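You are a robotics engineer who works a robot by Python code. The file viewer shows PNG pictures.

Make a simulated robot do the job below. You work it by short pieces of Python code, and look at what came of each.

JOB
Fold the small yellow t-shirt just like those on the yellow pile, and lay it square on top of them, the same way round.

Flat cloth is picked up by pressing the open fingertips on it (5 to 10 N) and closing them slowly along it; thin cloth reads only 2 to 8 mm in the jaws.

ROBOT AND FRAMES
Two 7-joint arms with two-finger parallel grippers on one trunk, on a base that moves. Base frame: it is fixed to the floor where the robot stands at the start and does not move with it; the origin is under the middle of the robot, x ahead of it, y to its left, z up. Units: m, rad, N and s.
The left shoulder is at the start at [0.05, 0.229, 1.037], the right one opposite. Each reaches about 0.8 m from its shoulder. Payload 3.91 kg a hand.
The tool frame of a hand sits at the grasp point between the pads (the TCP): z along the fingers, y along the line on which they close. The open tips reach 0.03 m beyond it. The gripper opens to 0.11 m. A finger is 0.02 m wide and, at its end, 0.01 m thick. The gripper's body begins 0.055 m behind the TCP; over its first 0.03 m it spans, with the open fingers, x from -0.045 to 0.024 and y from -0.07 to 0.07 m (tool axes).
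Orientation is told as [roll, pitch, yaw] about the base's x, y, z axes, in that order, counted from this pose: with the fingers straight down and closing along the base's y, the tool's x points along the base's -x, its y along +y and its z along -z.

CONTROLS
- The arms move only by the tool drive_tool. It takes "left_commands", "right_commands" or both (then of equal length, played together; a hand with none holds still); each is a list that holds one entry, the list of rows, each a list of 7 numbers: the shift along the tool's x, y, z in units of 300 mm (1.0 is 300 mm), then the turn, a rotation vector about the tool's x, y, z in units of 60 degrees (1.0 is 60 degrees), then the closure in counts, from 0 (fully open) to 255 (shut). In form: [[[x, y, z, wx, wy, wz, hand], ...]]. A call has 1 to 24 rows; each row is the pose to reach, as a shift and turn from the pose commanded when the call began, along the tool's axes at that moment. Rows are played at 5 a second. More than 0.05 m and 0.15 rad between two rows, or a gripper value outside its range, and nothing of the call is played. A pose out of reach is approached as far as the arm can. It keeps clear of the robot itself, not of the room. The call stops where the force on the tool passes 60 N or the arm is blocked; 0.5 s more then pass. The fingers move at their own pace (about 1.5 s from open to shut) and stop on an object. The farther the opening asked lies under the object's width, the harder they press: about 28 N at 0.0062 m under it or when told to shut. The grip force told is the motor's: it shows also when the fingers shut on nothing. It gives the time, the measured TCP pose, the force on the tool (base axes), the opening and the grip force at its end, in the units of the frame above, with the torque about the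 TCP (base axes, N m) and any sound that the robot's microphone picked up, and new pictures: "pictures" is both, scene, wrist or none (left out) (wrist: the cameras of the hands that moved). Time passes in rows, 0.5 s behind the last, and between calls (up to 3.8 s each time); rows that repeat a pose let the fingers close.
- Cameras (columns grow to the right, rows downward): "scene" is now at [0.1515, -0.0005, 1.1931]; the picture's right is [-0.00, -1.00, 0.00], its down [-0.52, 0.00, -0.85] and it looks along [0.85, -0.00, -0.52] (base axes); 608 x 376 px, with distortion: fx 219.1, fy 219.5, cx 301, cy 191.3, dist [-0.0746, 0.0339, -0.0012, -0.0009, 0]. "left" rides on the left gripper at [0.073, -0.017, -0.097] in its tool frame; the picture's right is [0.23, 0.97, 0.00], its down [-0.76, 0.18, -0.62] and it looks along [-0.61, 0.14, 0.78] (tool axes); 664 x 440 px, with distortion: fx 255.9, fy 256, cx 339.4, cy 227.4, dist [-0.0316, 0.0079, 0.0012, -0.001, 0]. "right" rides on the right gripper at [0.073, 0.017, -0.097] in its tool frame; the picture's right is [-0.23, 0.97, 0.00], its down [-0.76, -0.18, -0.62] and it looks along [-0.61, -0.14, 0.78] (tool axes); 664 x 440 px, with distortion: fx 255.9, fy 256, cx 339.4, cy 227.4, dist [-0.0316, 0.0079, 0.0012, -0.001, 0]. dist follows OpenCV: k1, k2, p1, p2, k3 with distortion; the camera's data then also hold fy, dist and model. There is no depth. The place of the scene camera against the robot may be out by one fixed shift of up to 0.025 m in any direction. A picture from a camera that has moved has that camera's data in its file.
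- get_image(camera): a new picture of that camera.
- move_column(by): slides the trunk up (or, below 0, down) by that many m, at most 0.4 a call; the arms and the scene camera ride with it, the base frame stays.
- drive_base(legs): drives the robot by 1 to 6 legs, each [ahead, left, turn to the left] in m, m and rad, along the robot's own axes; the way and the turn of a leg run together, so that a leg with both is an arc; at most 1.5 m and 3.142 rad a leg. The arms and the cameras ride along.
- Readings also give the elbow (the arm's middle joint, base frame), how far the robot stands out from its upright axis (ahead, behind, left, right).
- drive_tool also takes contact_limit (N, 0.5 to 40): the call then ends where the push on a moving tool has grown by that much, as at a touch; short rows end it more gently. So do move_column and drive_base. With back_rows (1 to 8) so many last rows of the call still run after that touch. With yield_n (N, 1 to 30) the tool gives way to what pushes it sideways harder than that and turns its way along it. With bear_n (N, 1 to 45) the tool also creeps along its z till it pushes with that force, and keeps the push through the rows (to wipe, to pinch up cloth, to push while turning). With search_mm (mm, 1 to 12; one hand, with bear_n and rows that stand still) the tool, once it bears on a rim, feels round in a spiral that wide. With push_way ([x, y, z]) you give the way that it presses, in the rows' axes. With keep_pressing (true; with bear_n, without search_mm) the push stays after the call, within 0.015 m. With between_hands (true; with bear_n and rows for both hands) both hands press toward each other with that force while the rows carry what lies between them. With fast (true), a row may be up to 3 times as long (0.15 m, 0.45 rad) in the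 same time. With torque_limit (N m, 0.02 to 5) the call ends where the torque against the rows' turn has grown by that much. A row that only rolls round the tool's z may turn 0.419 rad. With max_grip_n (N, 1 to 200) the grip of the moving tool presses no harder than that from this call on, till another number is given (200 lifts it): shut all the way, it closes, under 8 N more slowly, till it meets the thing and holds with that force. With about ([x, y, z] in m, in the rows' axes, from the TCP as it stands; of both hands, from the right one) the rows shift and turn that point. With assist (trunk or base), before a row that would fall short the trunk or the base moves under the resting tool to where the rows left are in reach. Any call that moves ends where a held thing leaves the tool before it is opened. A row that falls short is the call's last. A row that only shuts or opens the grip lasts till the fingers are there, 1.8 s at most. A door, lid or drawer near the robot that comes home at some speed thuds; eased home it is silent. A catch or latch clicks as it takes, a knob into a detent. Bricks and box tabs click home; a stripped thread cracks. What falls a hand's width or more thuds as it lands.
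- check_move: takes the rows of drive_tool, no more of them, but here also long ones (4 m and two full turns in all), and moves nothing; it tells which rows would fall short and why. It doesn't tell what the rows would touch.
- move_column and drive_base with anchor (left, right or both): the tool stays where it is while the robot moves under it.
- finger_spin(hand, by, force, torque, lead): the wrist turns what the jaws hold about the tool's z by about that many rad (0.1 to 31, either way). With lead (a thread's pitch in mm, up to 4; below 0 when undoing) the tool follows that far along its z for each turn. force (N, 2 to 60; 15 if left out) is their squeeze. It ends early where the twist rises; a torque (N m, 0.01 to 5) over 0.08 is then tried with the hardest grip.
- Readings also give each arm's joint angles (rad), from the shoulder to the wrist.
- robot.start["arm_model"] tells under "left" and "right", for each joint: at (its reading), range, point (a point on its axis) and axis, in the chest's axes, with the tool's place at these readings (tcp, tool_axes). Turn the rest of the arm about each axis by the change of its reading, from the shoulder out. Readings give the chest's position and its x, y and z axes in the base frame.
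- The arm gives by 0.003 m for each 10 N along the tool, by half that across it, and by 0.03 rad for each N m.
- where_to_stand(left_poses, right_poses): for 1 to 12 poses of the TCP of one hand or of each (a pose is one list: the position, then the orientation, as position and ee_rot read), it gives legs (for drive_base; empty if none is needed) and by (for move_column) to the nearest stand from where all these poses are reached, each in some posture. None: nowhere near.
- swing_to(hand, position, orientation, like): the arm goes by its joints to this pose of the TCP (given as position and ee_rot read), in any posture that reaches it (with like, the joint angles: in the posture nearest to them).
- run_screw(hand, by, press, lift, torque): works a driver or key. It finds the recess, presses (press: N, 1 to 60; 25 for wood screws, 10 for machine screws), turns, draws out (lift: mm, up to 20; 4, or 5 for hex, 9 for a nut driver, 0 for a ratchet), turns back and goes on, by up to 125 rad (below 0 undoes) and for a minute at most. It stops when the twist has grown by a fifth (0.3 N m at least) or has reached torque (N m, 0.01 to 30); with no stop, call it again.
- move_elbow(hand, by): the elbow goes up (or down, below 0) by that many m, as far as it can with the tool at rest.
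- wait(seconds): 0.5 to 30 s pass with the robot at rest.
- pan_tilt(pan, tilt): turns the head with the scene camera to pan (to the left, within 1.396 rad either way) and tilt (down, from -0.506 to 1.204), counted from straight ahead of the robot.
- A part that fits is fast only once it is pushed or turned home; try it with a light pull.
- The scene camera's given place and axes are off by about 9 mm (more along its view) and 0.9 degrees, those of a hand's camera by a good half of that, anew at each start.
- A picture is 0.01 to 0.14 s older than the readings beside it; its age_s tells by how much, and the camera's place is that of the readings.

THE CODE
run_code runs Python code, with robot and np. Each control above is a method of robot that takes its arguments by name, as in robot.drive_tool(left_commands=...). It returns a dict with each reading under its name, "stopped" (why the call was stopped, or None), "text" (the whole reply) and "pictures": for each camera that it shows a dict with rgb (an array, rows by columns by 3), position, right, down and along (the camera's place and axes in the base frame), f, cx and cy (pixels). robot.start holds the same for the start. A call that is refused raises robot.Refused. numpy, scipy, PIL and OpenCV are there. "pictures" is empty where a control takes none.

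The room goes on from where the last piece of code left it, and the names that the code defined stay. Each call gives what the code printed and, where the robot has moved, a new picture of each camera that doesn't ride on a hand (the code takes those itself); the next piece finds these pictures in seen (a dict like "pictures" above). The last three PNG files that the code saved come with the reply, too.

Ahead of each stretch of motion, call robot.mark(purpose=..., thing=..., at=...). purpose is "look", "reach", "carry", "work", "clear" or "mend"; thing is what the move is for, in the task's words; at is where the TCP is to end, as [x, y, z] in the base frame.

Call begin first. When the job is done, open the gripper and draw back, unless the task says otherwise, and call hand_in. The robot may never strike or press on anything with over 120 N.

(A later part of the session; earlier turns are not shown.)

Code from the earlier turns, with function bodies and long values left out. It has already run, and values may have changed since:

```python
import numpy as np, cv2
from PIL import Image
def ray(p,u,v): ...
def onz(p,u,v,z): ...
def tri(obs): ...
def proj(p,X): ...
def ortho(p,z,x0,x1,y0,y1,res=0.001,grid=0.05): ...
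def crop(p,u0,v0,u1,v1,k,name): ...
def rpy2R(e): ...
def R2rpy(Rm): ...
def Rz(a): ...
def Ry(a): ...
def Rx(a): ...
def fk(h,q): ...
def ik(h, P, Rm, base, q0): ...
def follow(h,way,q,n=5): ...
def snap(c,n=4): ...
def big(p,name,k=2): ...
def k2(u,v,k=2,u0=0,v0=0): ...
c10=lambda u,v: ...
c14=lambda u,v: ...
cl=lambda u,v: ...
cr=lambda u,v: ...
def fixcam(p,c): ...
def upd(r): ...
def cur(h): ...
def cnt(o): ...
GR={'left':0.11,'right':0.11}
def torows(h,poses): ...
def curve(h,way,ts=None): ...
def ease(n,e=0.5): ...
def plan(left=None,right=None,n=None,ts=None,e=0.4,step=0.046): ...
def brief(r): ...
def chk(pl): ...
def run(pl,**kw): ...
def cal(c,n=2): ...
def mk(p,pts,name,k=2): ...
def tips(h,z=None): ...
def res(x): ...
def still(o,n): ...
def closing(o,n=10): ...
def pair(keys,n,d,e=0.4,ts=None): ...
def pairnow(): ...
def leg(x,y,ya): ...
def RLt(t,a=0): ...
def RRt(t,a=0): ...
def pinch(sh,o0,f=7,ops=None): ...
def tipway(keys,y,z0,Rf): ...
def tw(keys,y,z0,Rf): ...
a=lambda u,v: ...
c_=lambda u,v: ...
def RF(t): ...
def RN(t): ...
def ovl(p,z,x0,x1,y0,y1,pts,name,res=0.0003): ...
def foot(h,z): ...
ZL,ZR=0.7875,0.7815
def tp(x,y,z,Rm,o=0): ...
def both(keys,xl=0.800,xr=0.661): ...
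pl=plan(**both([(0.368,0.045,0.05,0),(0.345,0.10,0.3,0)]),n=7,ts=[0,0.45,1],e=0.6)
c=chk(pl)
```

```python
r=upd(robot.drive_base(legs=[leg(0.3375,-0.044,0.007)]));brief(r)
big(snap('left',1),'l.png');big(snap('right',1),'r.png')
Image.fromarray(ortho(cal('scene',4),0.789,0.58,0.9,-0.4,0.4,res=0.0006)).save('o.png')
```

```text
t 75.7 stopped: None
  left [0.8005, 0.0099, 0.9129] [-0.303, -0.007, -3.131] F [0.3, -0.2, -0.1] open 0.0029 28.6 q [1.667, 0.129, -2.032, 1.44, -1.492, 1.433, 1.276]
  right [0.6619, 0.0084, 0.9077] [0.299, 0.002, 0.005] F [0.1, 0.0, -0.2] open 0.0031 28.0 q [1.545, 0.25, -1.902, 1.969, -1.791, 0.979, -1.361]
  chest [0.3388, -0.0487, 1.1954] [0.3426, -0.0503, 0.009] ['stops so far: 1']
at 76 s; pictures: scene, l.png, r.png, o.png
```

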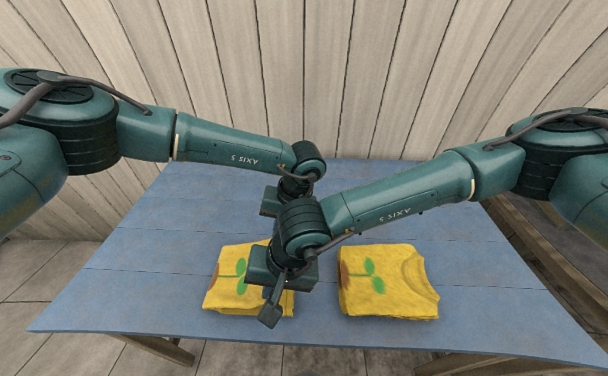

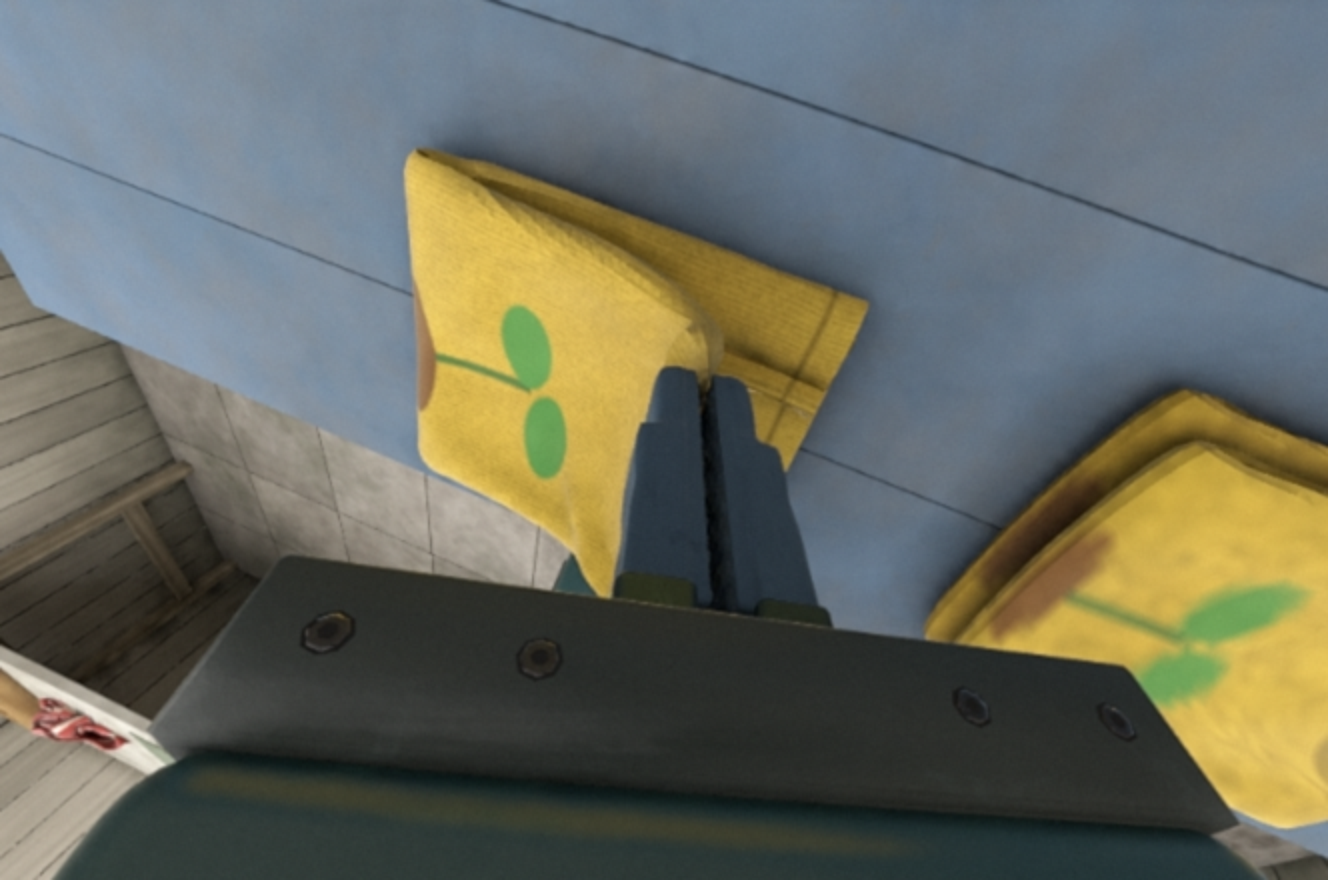

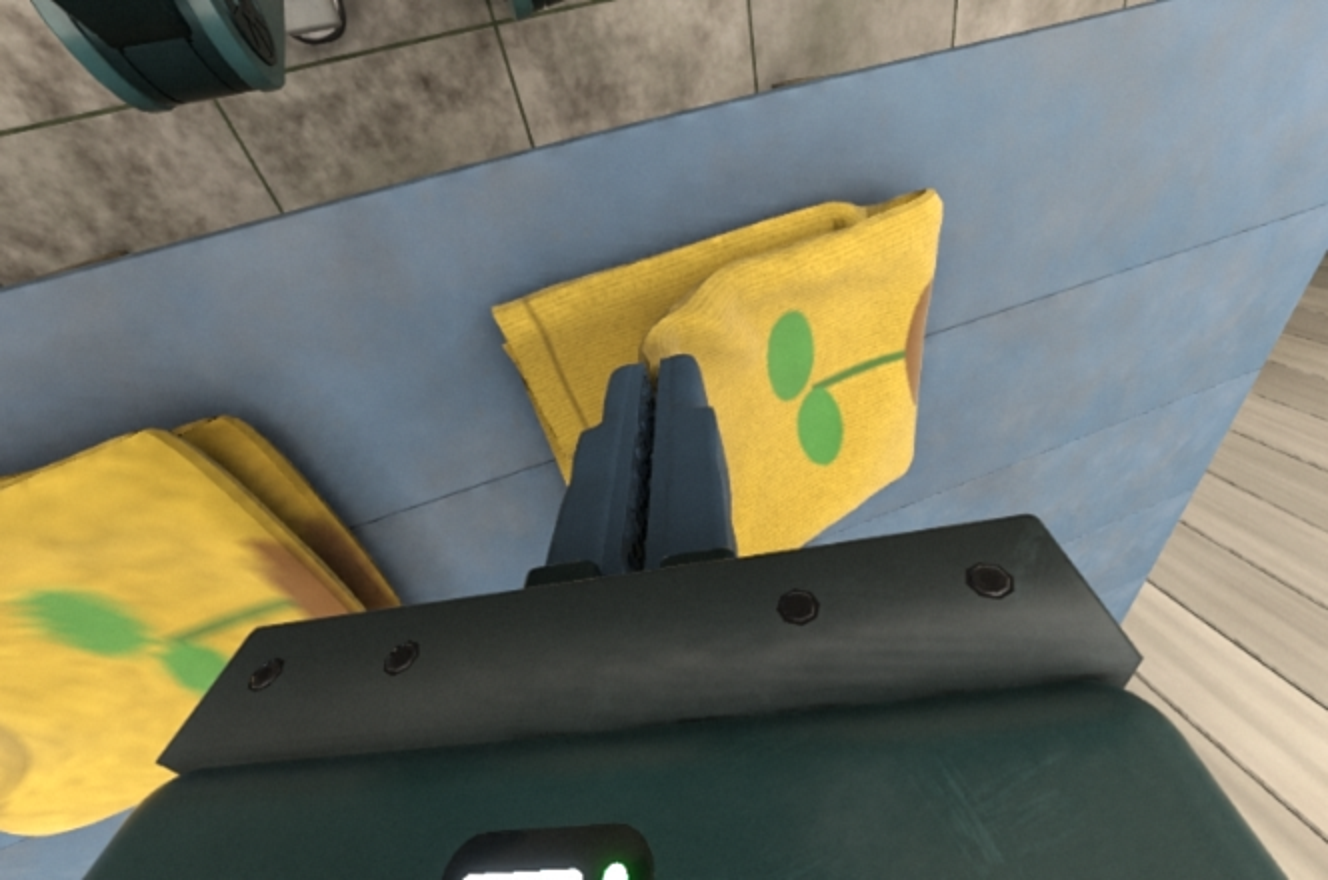

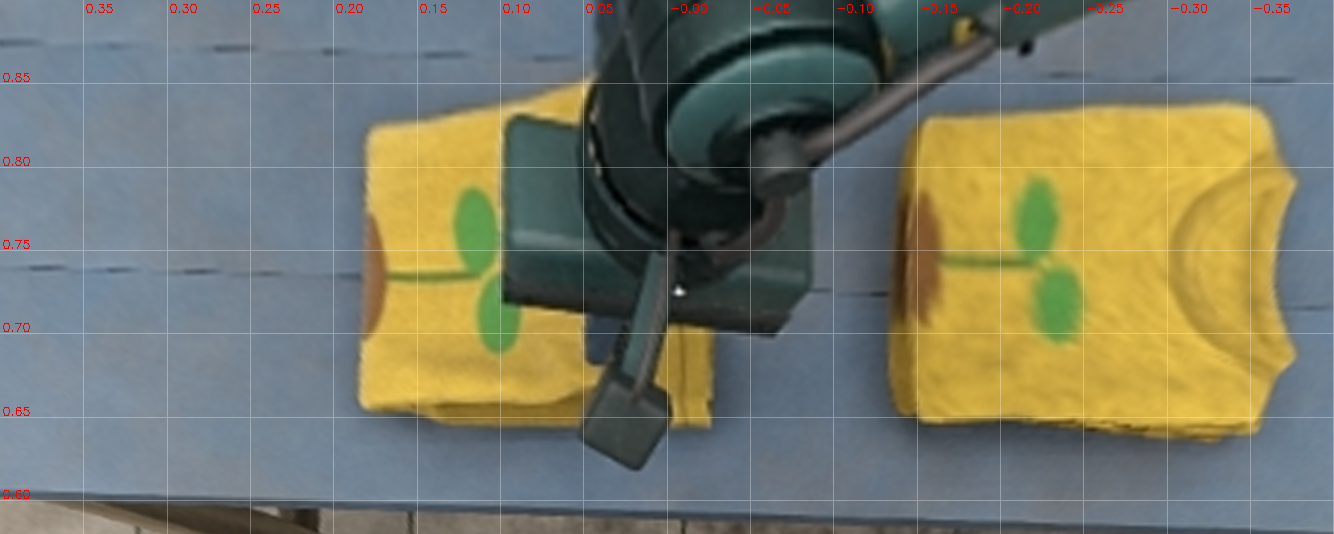

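```python
Lb,Rb,Sb=cal('left',3),cal('right',3),cal('scene',6)
print('hem far',onz(Lb,*k2(869,302),0.788),'hem near',onz(Rb,*k2(492,307),0.786))
print('fold far',onz(Lb,*k2(413,152),0.797),'fold near',onz(Rb,*k2(935,190),0.797))
print('pile far',onz(Lb,*k2(1203,443),0.817),onz(Lb,*k2(1188,391),0.80),'near',onz(Rb,*k2(152,430),0.815),onz(Rb,*k2(222,417),0.798))
for t in (0.8,0.72,0.65):
    pl=plan(**both([(-0.002,0.062,0.3+(t-0.3)*0.6,0),(-0.018,0.024,t,0)]),n=8,ts=[0,0.5,1],e=0.6)
    print(t);chk(pl)
Image.fromarray(ortho(Sb,0.819,0.6,0.86,-0.4,-0.1,res=0.0003,grid=0.02)).save('o.png')
```

```text
hem far [ 0.81122184 -0.0219814   0.788     ] hem near [ 0.65141838 -0.02834566  0.786     ]
fold far [0.81333126 0.18104825 0.797     ] fold near [0.65727976 0.17342838 0.797     ]
pile far [ 0.8120114 -0.1405136  0.817    ] [ 0.82206711 -0.1355961   0.8       ] near [ 0.64652022 -0.14814459  0.815     ] [ 0.65546261 -0.13775608  0.798     ]
0.8
8 rows: every row is in reach
0.72
8 rows: every row is in reach
0.65
8 rows: every row is in reach
at 76 s; pictures: scene, o.png
```

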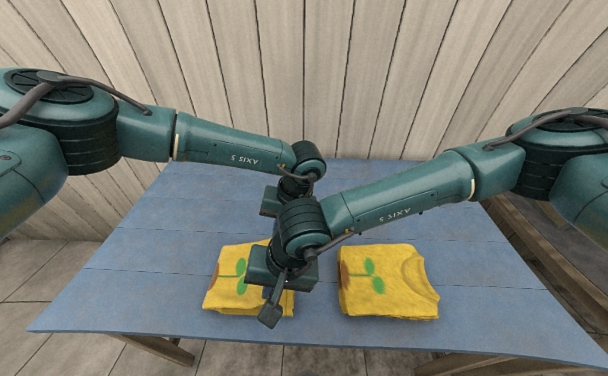

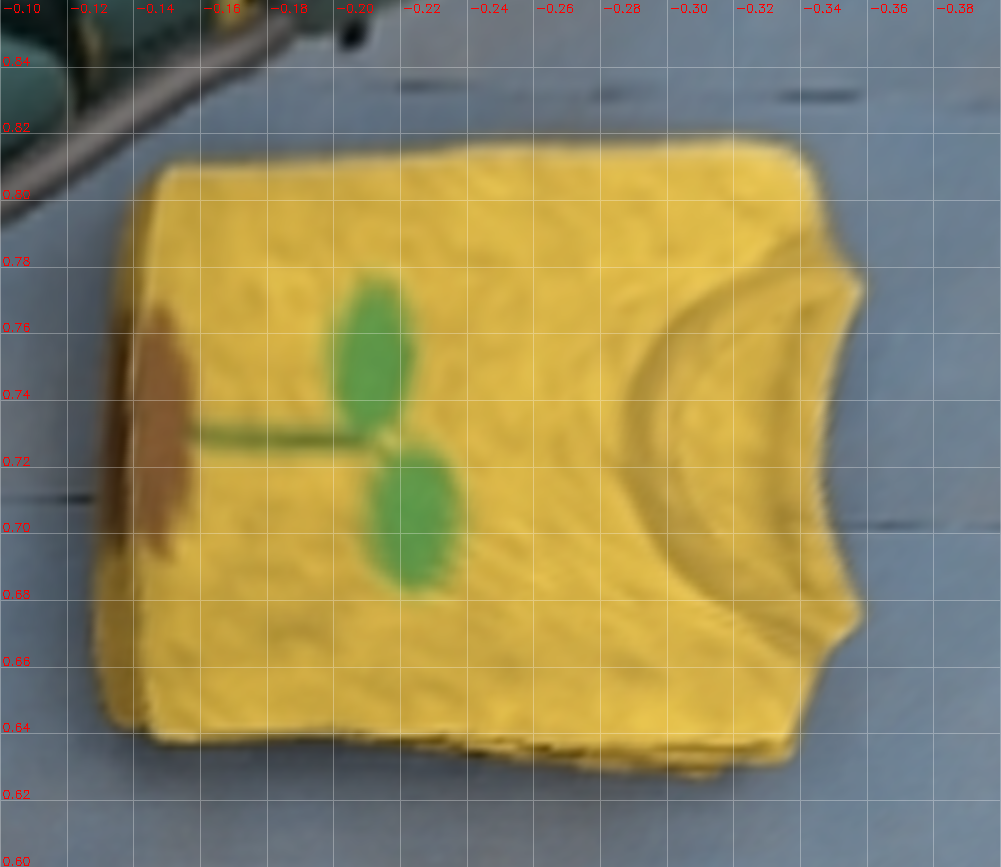

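```python
t=0.74
pl=plan(**both([(-0.002,0.062,0.3+(t-0.3)*0.6,0),(-0.019,0.026,t,0)]),n=8,ts=[0,0.5,1],e=0.6)
run(pl)
big(snap('left',2),'l.png');big(snap('right',2),'r.png')
Image.fromarray(ortho(cal('scene',4),0.797,0.58,0.9,-0.2,0.25,res=0.0004,grid=0.02)).save('o.png')
```

```text
t 78.0 stopped: None
  left [0.7999, -0.0389, 0.8362] [-0.738, 0.003, 3.14] F [1.0, 0.0, -0.1] open 0.0029 28.2 q [1.325, -0.351, -2.14, 0.747, -1.686, 1.749, 1.157]
  right [0.6608, -0.0394, 0.8299] [0.738, 0.0, -0.002] F [0.3, -0.3, 0.0] open 0.0031 28.1 q [1.251, 0.607, -2.011, 1.983, -2.098, 0.403, -1.58]
  chest [0.3388, -0.0481, 1.1952] [0.3426, -0.0499, 0.009] ["left joints allow a turn about the tool's z of: [4.014, -1.745]", "right joints allow a turn about the tool's z of: [5.585, -2.443]", 'stops so far: 1']
at 78 s; pictures: scene, l.png, r.png, o.png
```

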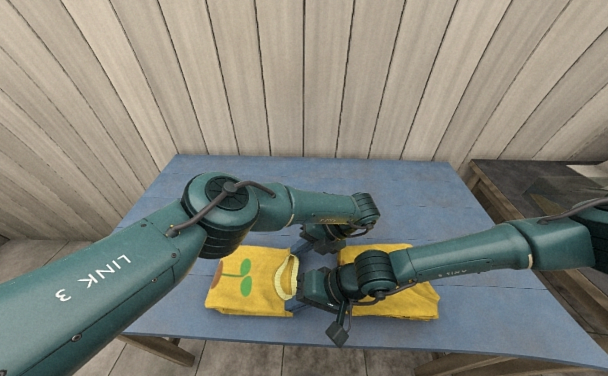

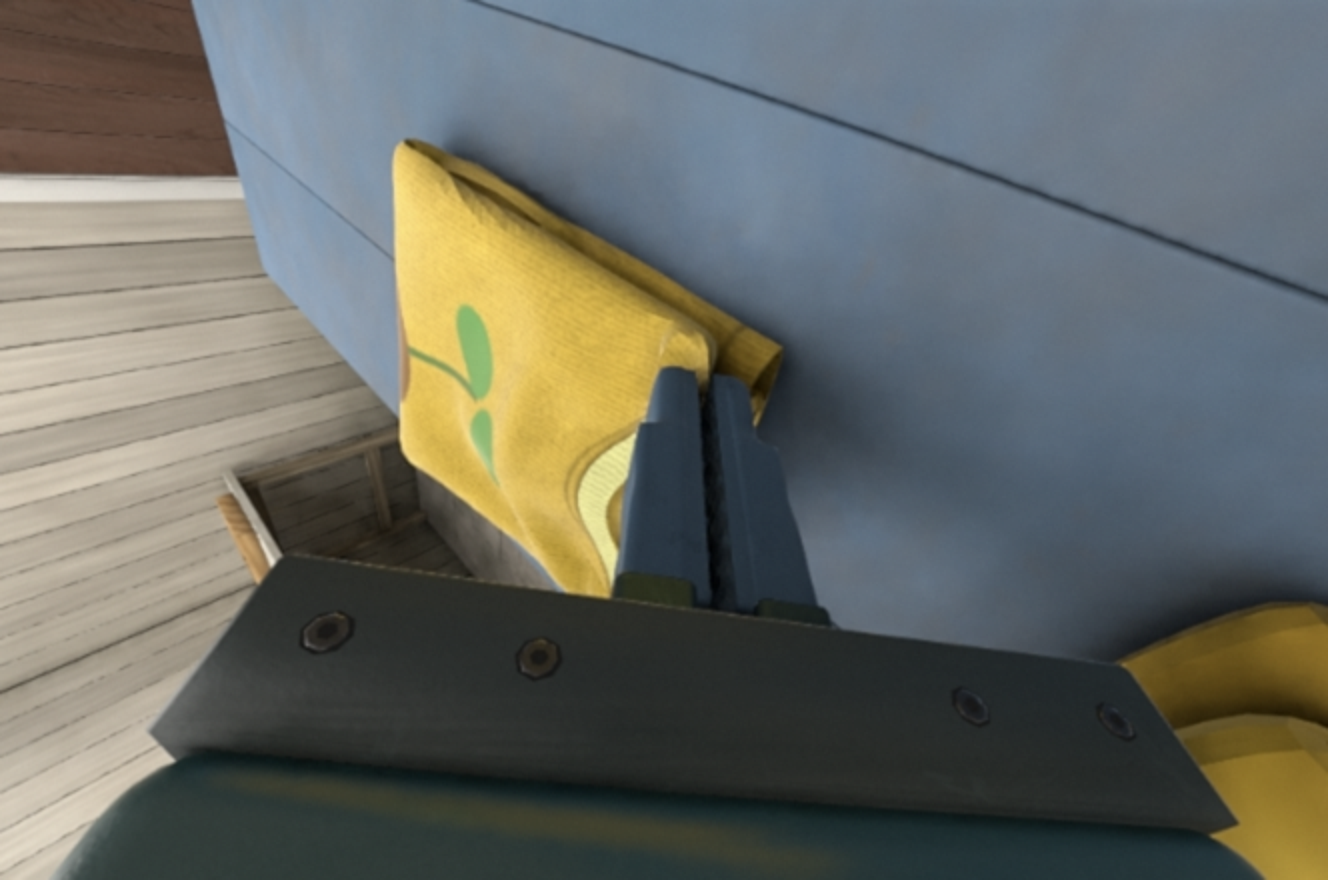

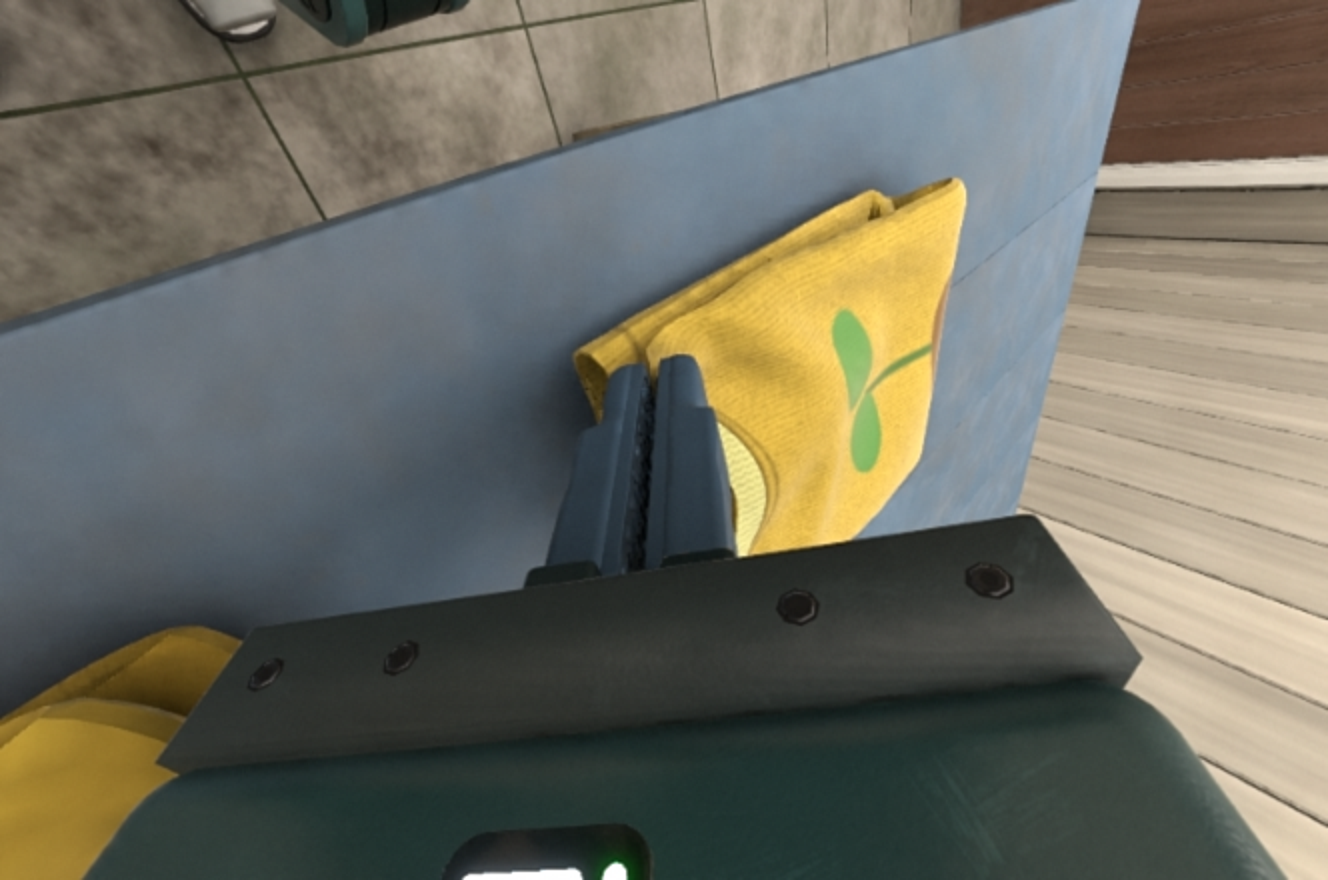

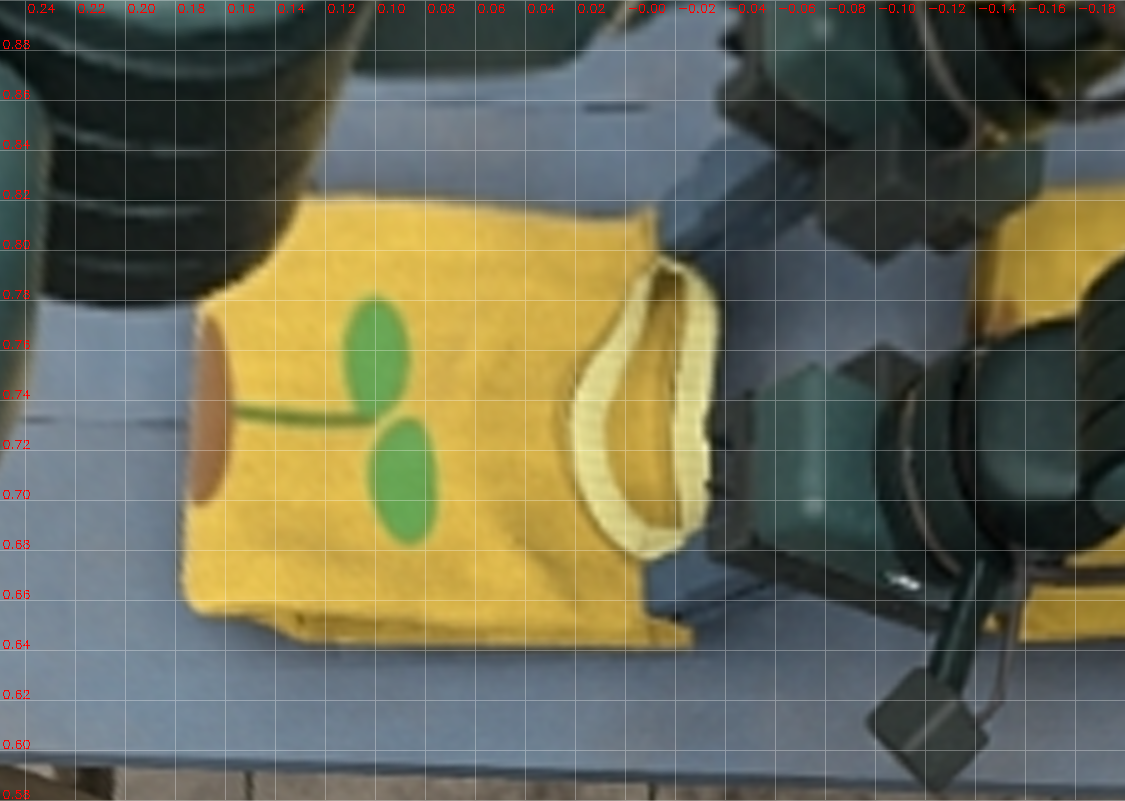

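```python
robot.mark(purpose="clear",thing="folded t-shirt",at=[0.80,-0.05,0.90])
keys=[(-0.024,0.026,0.70,0),(-0.025,0.028,0.67,0.014),(-0.027,0.029,0.64,0.026),(-0.036,0.029,0.57,0.026),(-0.048,0.029,0.49,0.026),(-0.058,0.034,0.41,0.028),(-0.060,0.052,0.3,0.034),(-0.052,0.072,0.18,0.042),(-0.04,0.085,0.08,0.05)]
pl=both(keys,xl=0.798,xr=0.659)
c=chk(pl)
if 'every row' in c['text']: run(pl)
Lc,Rc,Sc=cal('left',3),cal('right',3),cal('scene',6)
big(Lc,'l.png');big(Rc,'r.png')
Image.fromarray(ortho(Sc,0.797,0.58,0.9,-0.2,0.25,res=0.0004,grid=0.02)).save('o.png')
```

```text
9 rows: every row is in reach
t 80.5 stopped: None
  left [0.7978, -0.0423, 0.902] [-0.08, -0.002, -3.14] F [0.1, -0.5, 0.1] open 0.0499 0.0 q [1.515, 0.154, -1.831, 1.428, -1.613, 1.375, 1.281]
  right [0.6589, -0.0418, 0.8961] [0.08, -0.004, 0.002] F [0.4, -0.3, 0.1] open 0.0499 0.0 q [1.587, 0.262, -1.958, 2.002, -1.745, 1.14, -1.36]
  chest [0.3387, -0.0482, 1.1951] [0.3426, -0.0499, 0.009] ["left joints allow a turn about the tool's z of: [4.189, -1.745]", "right joints allow a turn about the tool's z of: [4.712, -1.571]", 'stops so far: 1']
at 80 s; pictures: scene, l.png, r.png, o.png
```

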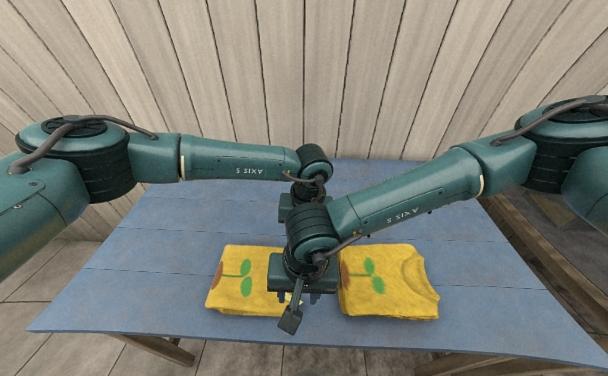

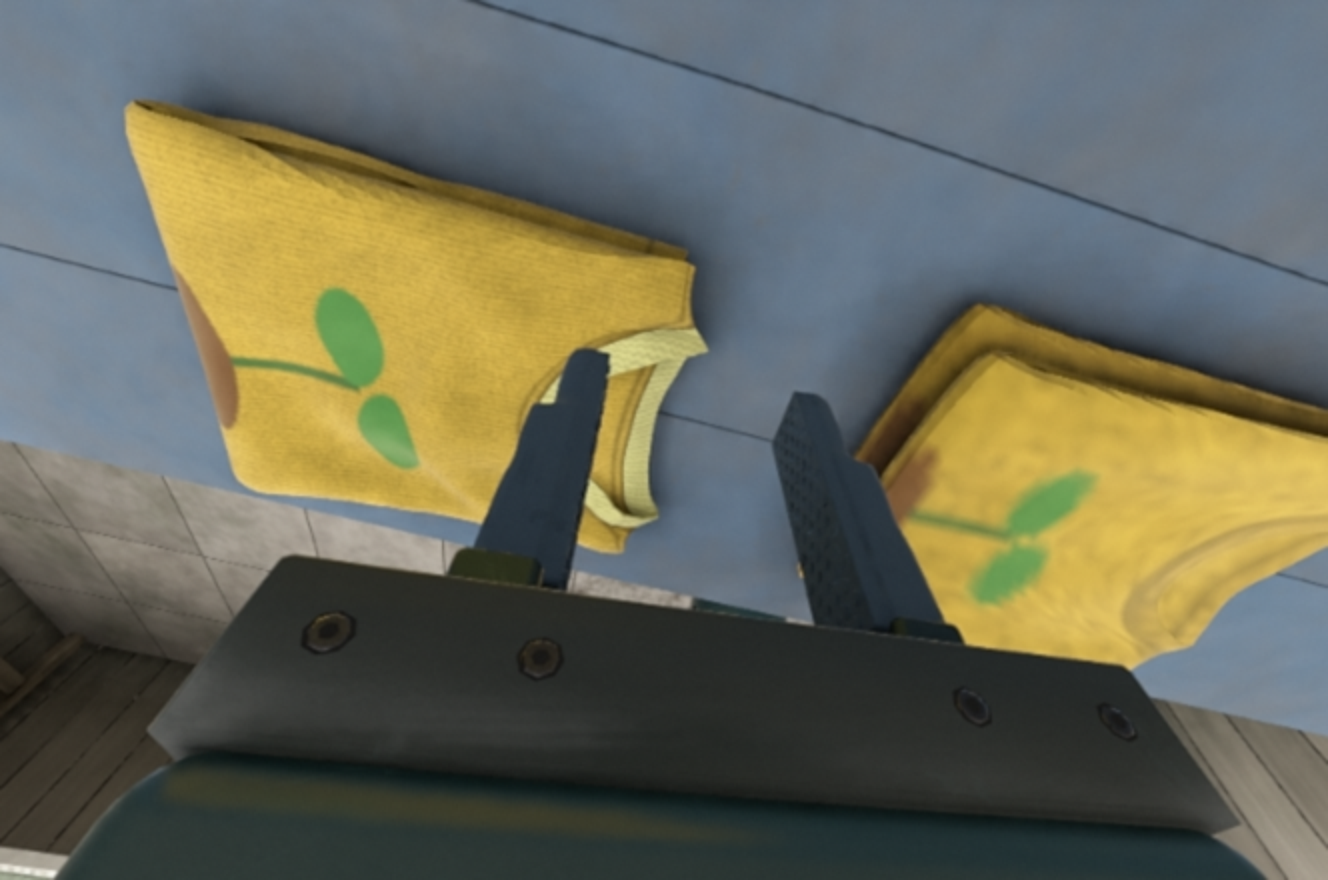

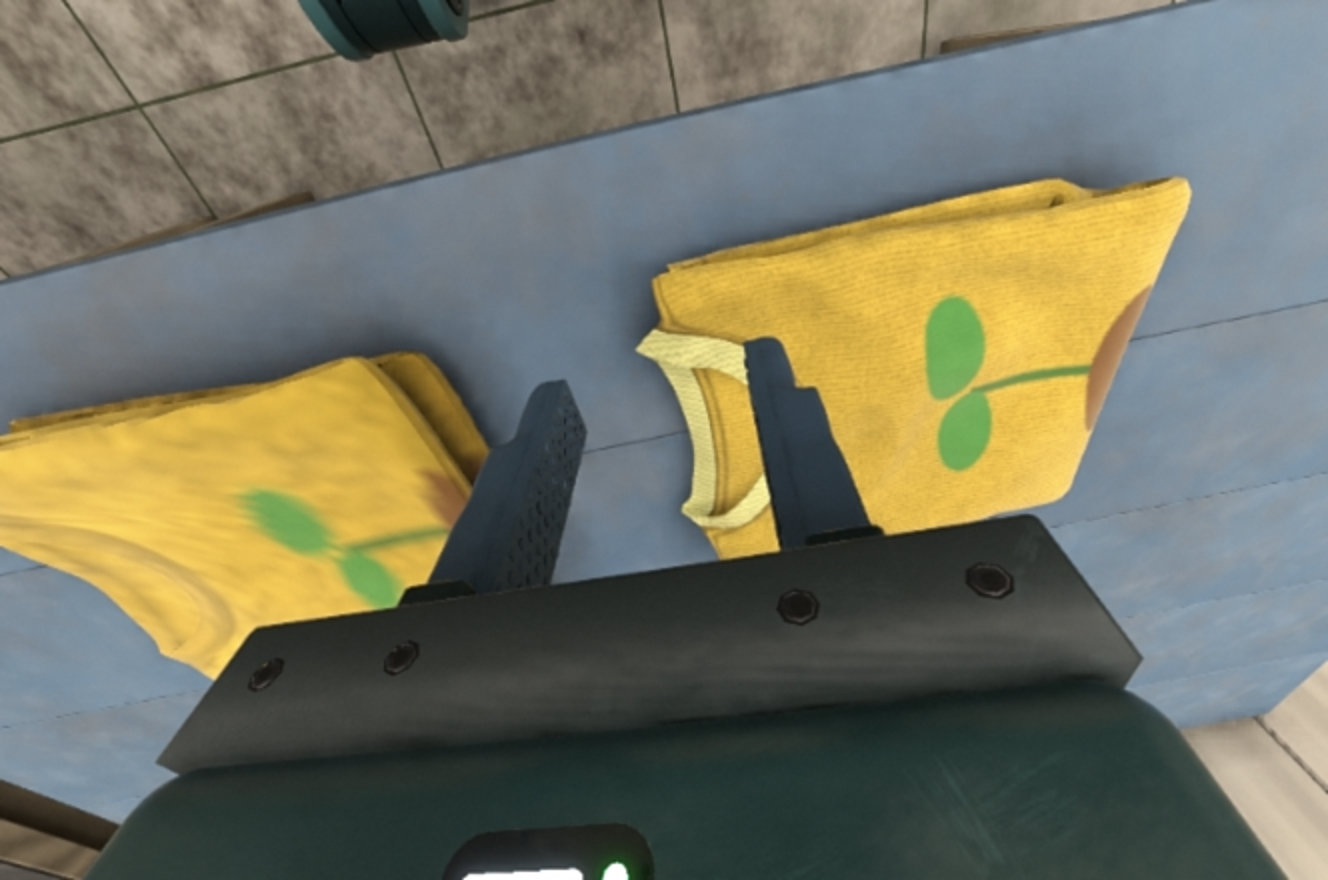

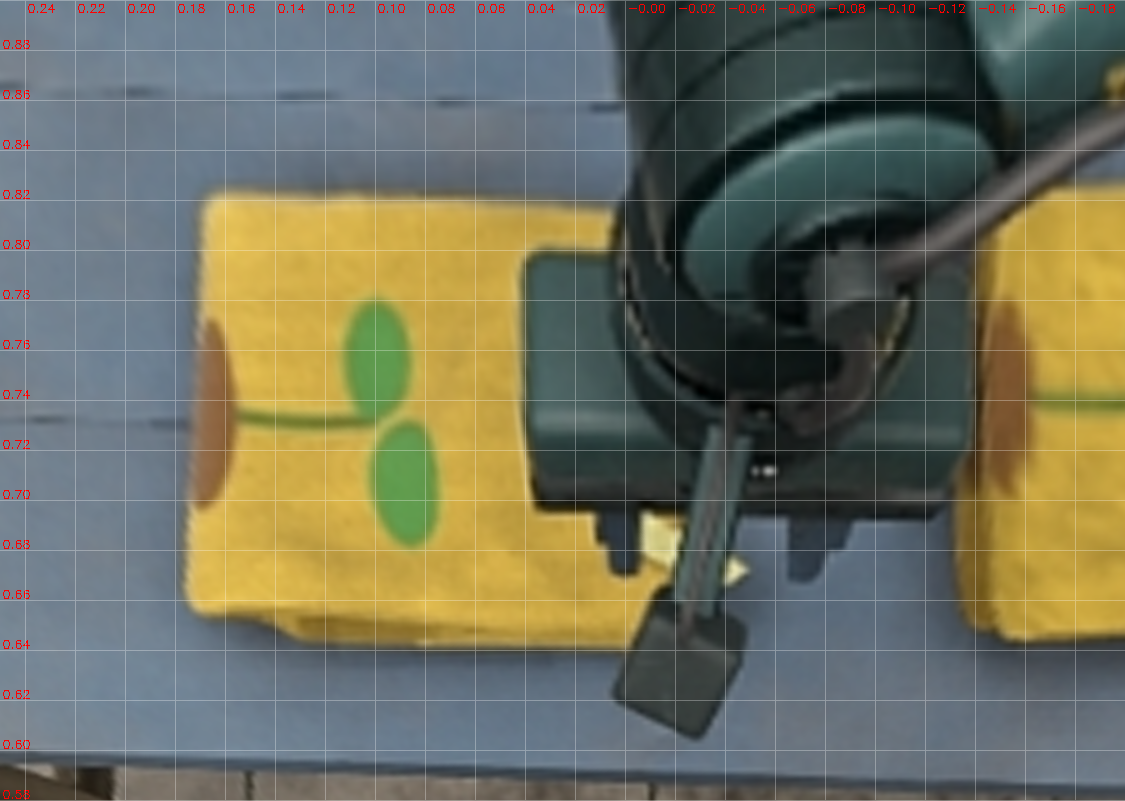

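```python
print('hem far',onz(Lc,*k2(688,250),0.790),'sh far',onz(Lc,*k2(695,266),0.797),'tip far',onz(Lc,*k2(707,351),0.797),'fold far',onz(Lc,*k2(128,103),0.80))
print('hem near',onz(Rc,*k2(668,266),0.788),'sh near',onz(Rc,*k2(653,280),0.795),'tip near',onz(Rc,*k2(636,349),0.795),'fold near',onz(Rc,*k2(1188,180),0.80))
for n,a_,b_ in (('tip far',(707,351),(682,511)),('tip near',(658,517),(636,349)),('leaf far',(350,337),(964,431)),('leaf near',(388,431),(955,347)),('pile leaf far',(1052,503),None),('pile leaf near',(1008,574),(286,522))):
    if b_: print(n,tri([(Lc,*k2(*a_)),(Rc,*k2(*b_))]))
Image.fromarray(ortho(Lc,0.796,0.62,0.86,-0.2,0.22,res=0.0004,grid=0.02)).save('l.png')
Image.fromarray(ortho(Rc,0.794,0.60,0.84,-0.2,0.22,res=0.0004,grid=0.02)).save('r.png')
```

```text
hem far [ 0.81148031 -0.02610386  0.79      ] sh far [ 0.80837728 -0.03002984  0.797     ] tip far [ 0.7756084  -0.04316161  0.797     ] fold far [0.81716973 0.17208157 0.8       ]
hem near [ 0.64952553 -0.02929622  0.788     ] sh near [ 0.65120768 -0.03618592  0.795     ] tip near [ 0.67812511 -0.05047646  0.795     ] fold near [0.65951301 0.16919577 0.8       ]
tip far (array([ 0.77509701, -0.04738514,  0.79658177]), [0.0042, 0.0042])
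tip near (array([ 0.67637825, -0.04600452,  0.79852327]), [0.004, 0.004])
leaf far (array([0.75246373, 0.09526615, 0.81019768]), [0.0046, 0.0046])
leaf near (array([0.70572255, 0.08648217, 0.80857582]), [0.0046, 0.0046])
pile leaf near (array([ 0.70708351, -0.21928371,  0.81880603]), [0.0036, 0.0036])
at 80 s; pictures: l.png, r.png
```

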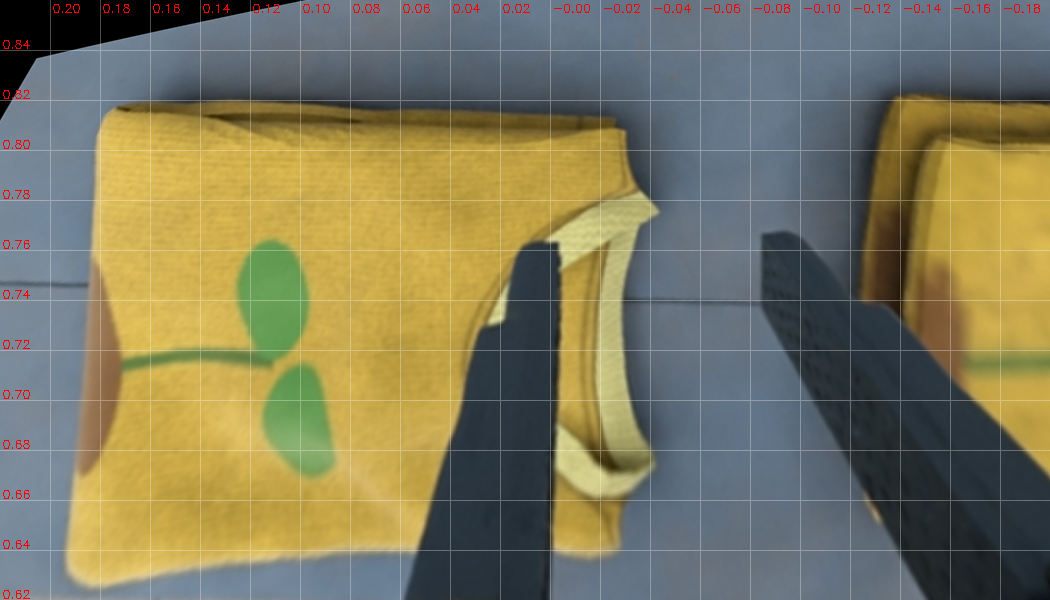

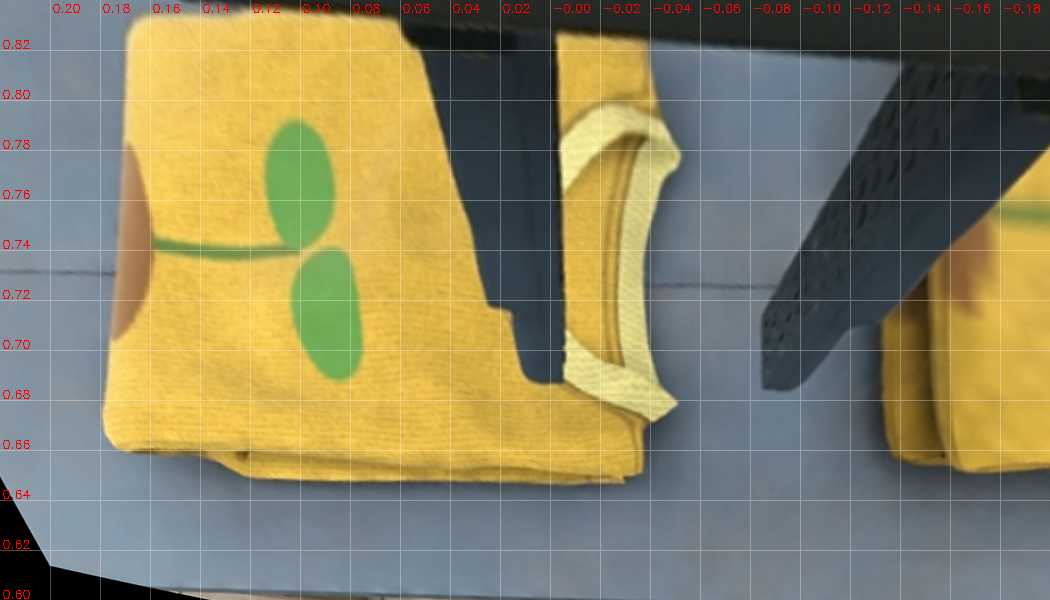

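```python
robot.mark(purpose="reach",thing="folded t-shirt, both corners at the collar end",at=[0.799,-0.027,0.82])
t0=0.13
pl=plan(left=[tp(0.799,-0.024,0.797,RF(t0),0.046)],right=[tp(0.660,-0.027,0.790,RN(t0),0.046)],n=6,e=0.8)
c=chk(pl)
if 'every row' in c['text']:
    run(pl)
    r=upd(robot.drive_tool(left_commands=[still(0.046,5)],right_commands=[still(0.046,5)],bear_n=7));brief(r)
    big(snap('left',1),'l.png');big(snap('right',1),'r.png')
```

```text
6 rows: every row is in reach
t 82.1 stopped: None
  left [0.7992, -0.0281, 0.8263] [-0.129, -0.005, -3.138] F [0.0, -0.3, 0.4] open 0.0468 0.0 q [1.389, 0.113, -1.916, 1.307, -1.698, 1.297, 1.248]
  right [0.6601, -0.0313, 0.8194] [0.129, 0.005, 0.004] F [-0.1, -0.4, 0.3] open 0.047 0.1 q [1.419, 0.22, -2.049, 1.864, -1.908, 1.011, -1.375]
  chest [0.3388, -0.0482, 1.1952] [0.3426, -0.0499, 0.009] ["left joints allow a turn about the tool's z of: [4.189, -1.745]", "right joints allow a turn about the tool's z of: [5.236, -1.745]", 'stops so far: 1']
t 83.5 stopped: None
  left [0.7991, -0.0273, 0.8197] [-0.133, -0.003, -3.138] F [-0.2, -0.6, 5.6] open 0.0468 0.0 q [1.375, 0.108, -1.923, 1.292, -1.705, 1.29, 1.244]
  right [0.6595, -0.0301, 0.8137] [0.131, 0.003, 0.006] F [0.2, -1.4, 5.4] open 0.0468 0.1 q [1.405, 0.215, -2.054, 1.848, -1.922, 1.002, -1.375]
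  chest [0.3382, -0.0485, 1.1955] [0.3426, -0.05, 0.009] ["left joints allow a turn about the tool's z of: [4.189, -1.745]", "right joints allow a turn about the tool's z of: [5.236, -1.745]", 'stops so far: 1']
at 84 s; pictures: scene, l.png, r.png
```

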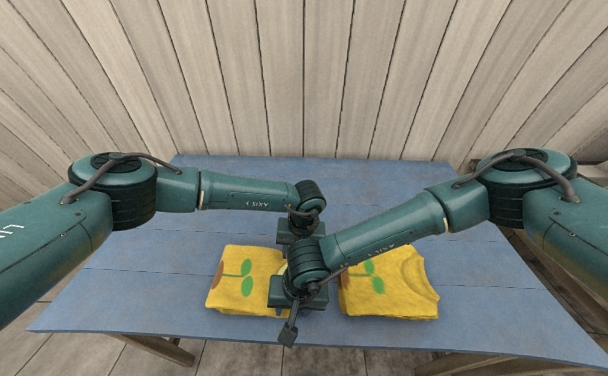

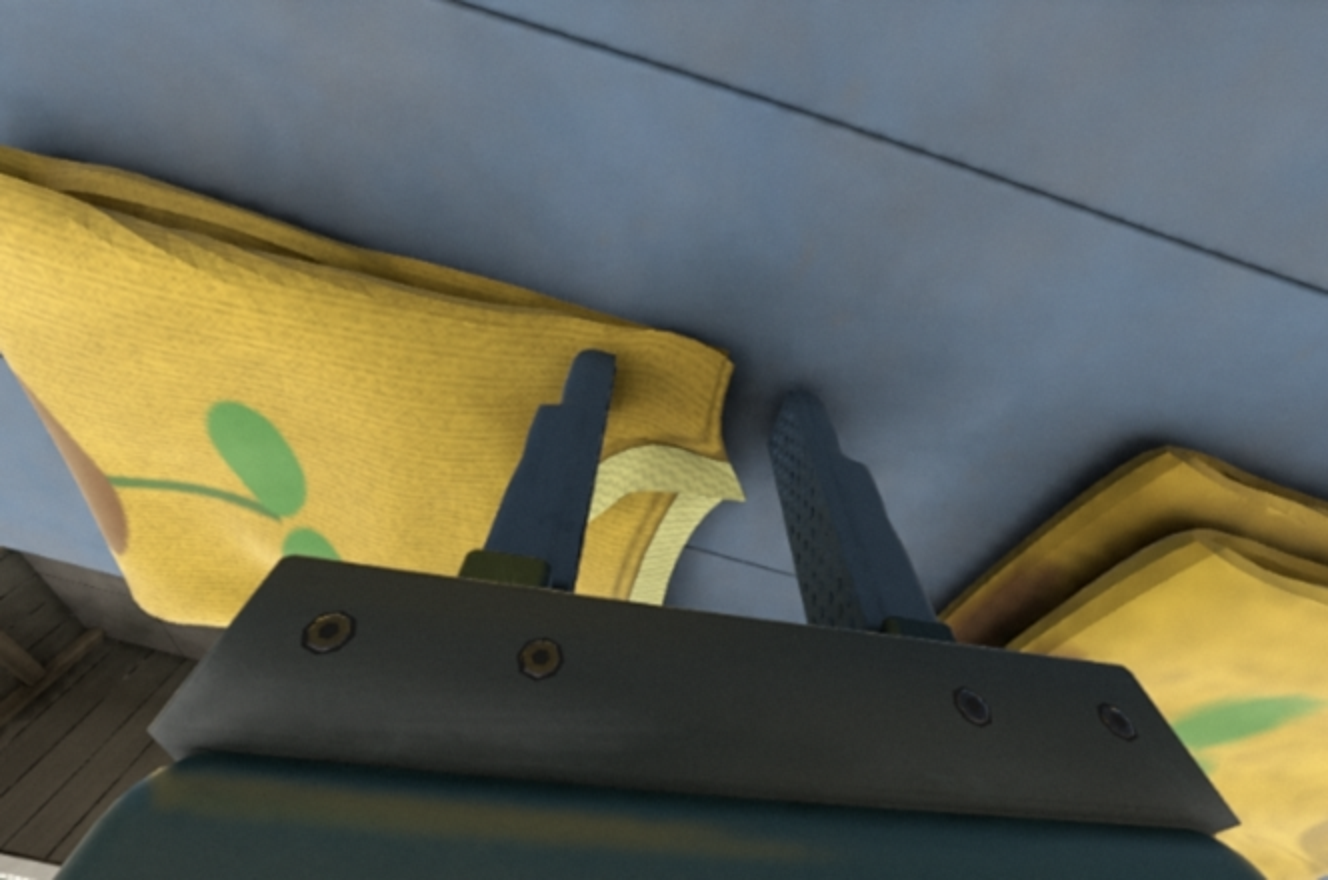

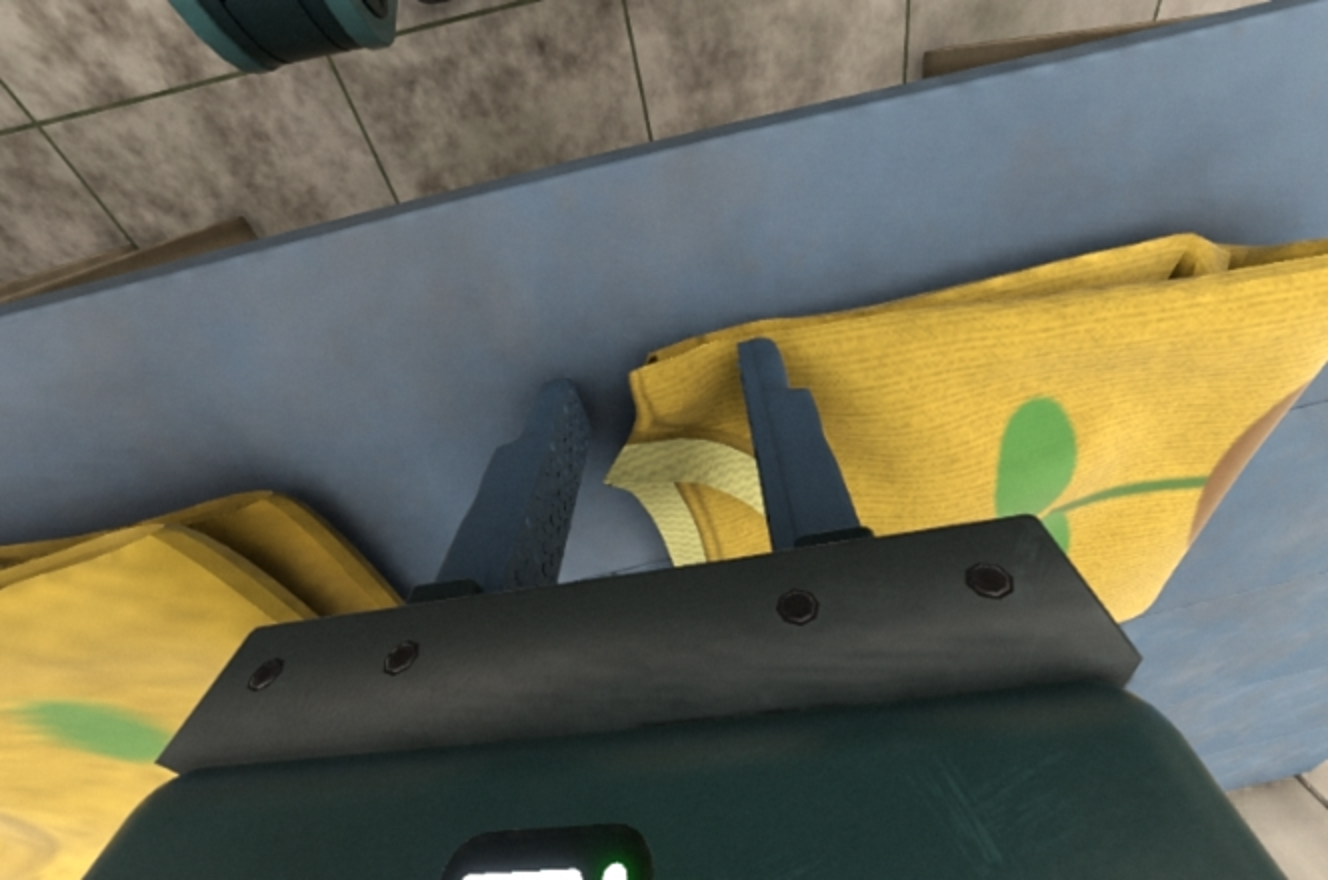

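```python
cm={}
seq=[(0.046,0.13),(0.040,0.14),(0.034,0.16),(0.028,0.18),(0.022,0.20),(0.016,0.22),(0,0.24),(0,0.24)]
def off(o,t):
    z=np.array([0,np.sin(t),-np.cos(t)]);u=np.array([0,np.cos(t),np.sin(t)])
    return (z*0.03+u*o/2)[1],(z*0.03-u*(o/2+0.01))[2]
for h,Rf in(('left',RF),('right',RN)):
    P,Rm=cur(h);y0,z0=off(0.046,0.13);ps=[]
    for o,t in seq:
        y1,z1=off(max(o,0.008),t)
        ps.append((P+[0,y0-y1,z0-z1],Rx(t-0.13)@Rm,o))
    print(np.round(ps[-1][0]-P,4))
    cm[h+'_commands']=[torows(h,ps)];GR[h]=0
r=upd(robot.drive_tool(**cm,bear_n=7));brief(r)
big(snap('left',1),'l.png');big(snap('right',1),'r.png')
```

```text
[ 0.      0.0157 -0.0016]
[ 0.      0.0157 -0.0016]
t 85.5 stopped: None
  left [0.7997, -0.0132, 0.8228] [-0.243, 0.002, 3.14] F [-0.1, -1.8, 9.6] open 0.0068 21.1 q [1.396, 0.082, -1.958, 1.276, -1.712, 1.367, 1.257]
  right [0.6602, -0.015, 0.8144] [0.244, -0.003, 0.004] F [1.3, -2.1, 7.5] open 0.0079 14.1 q [1.374, 0.244, -2.033, 1.859, -1.981, 0.913, -1.37]
  chest [0.338, -0.0486, 1.1954] [0.3426, -0.05, 0.009] ["left joints allow a turn about the tool's z of: [4.189, -1.745]", "right joints allow a turn about the tool's z of: [5.236, -1.92]", 'stops so far: 1']
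at 86 s; pictures: scene, l.png, r.png
```

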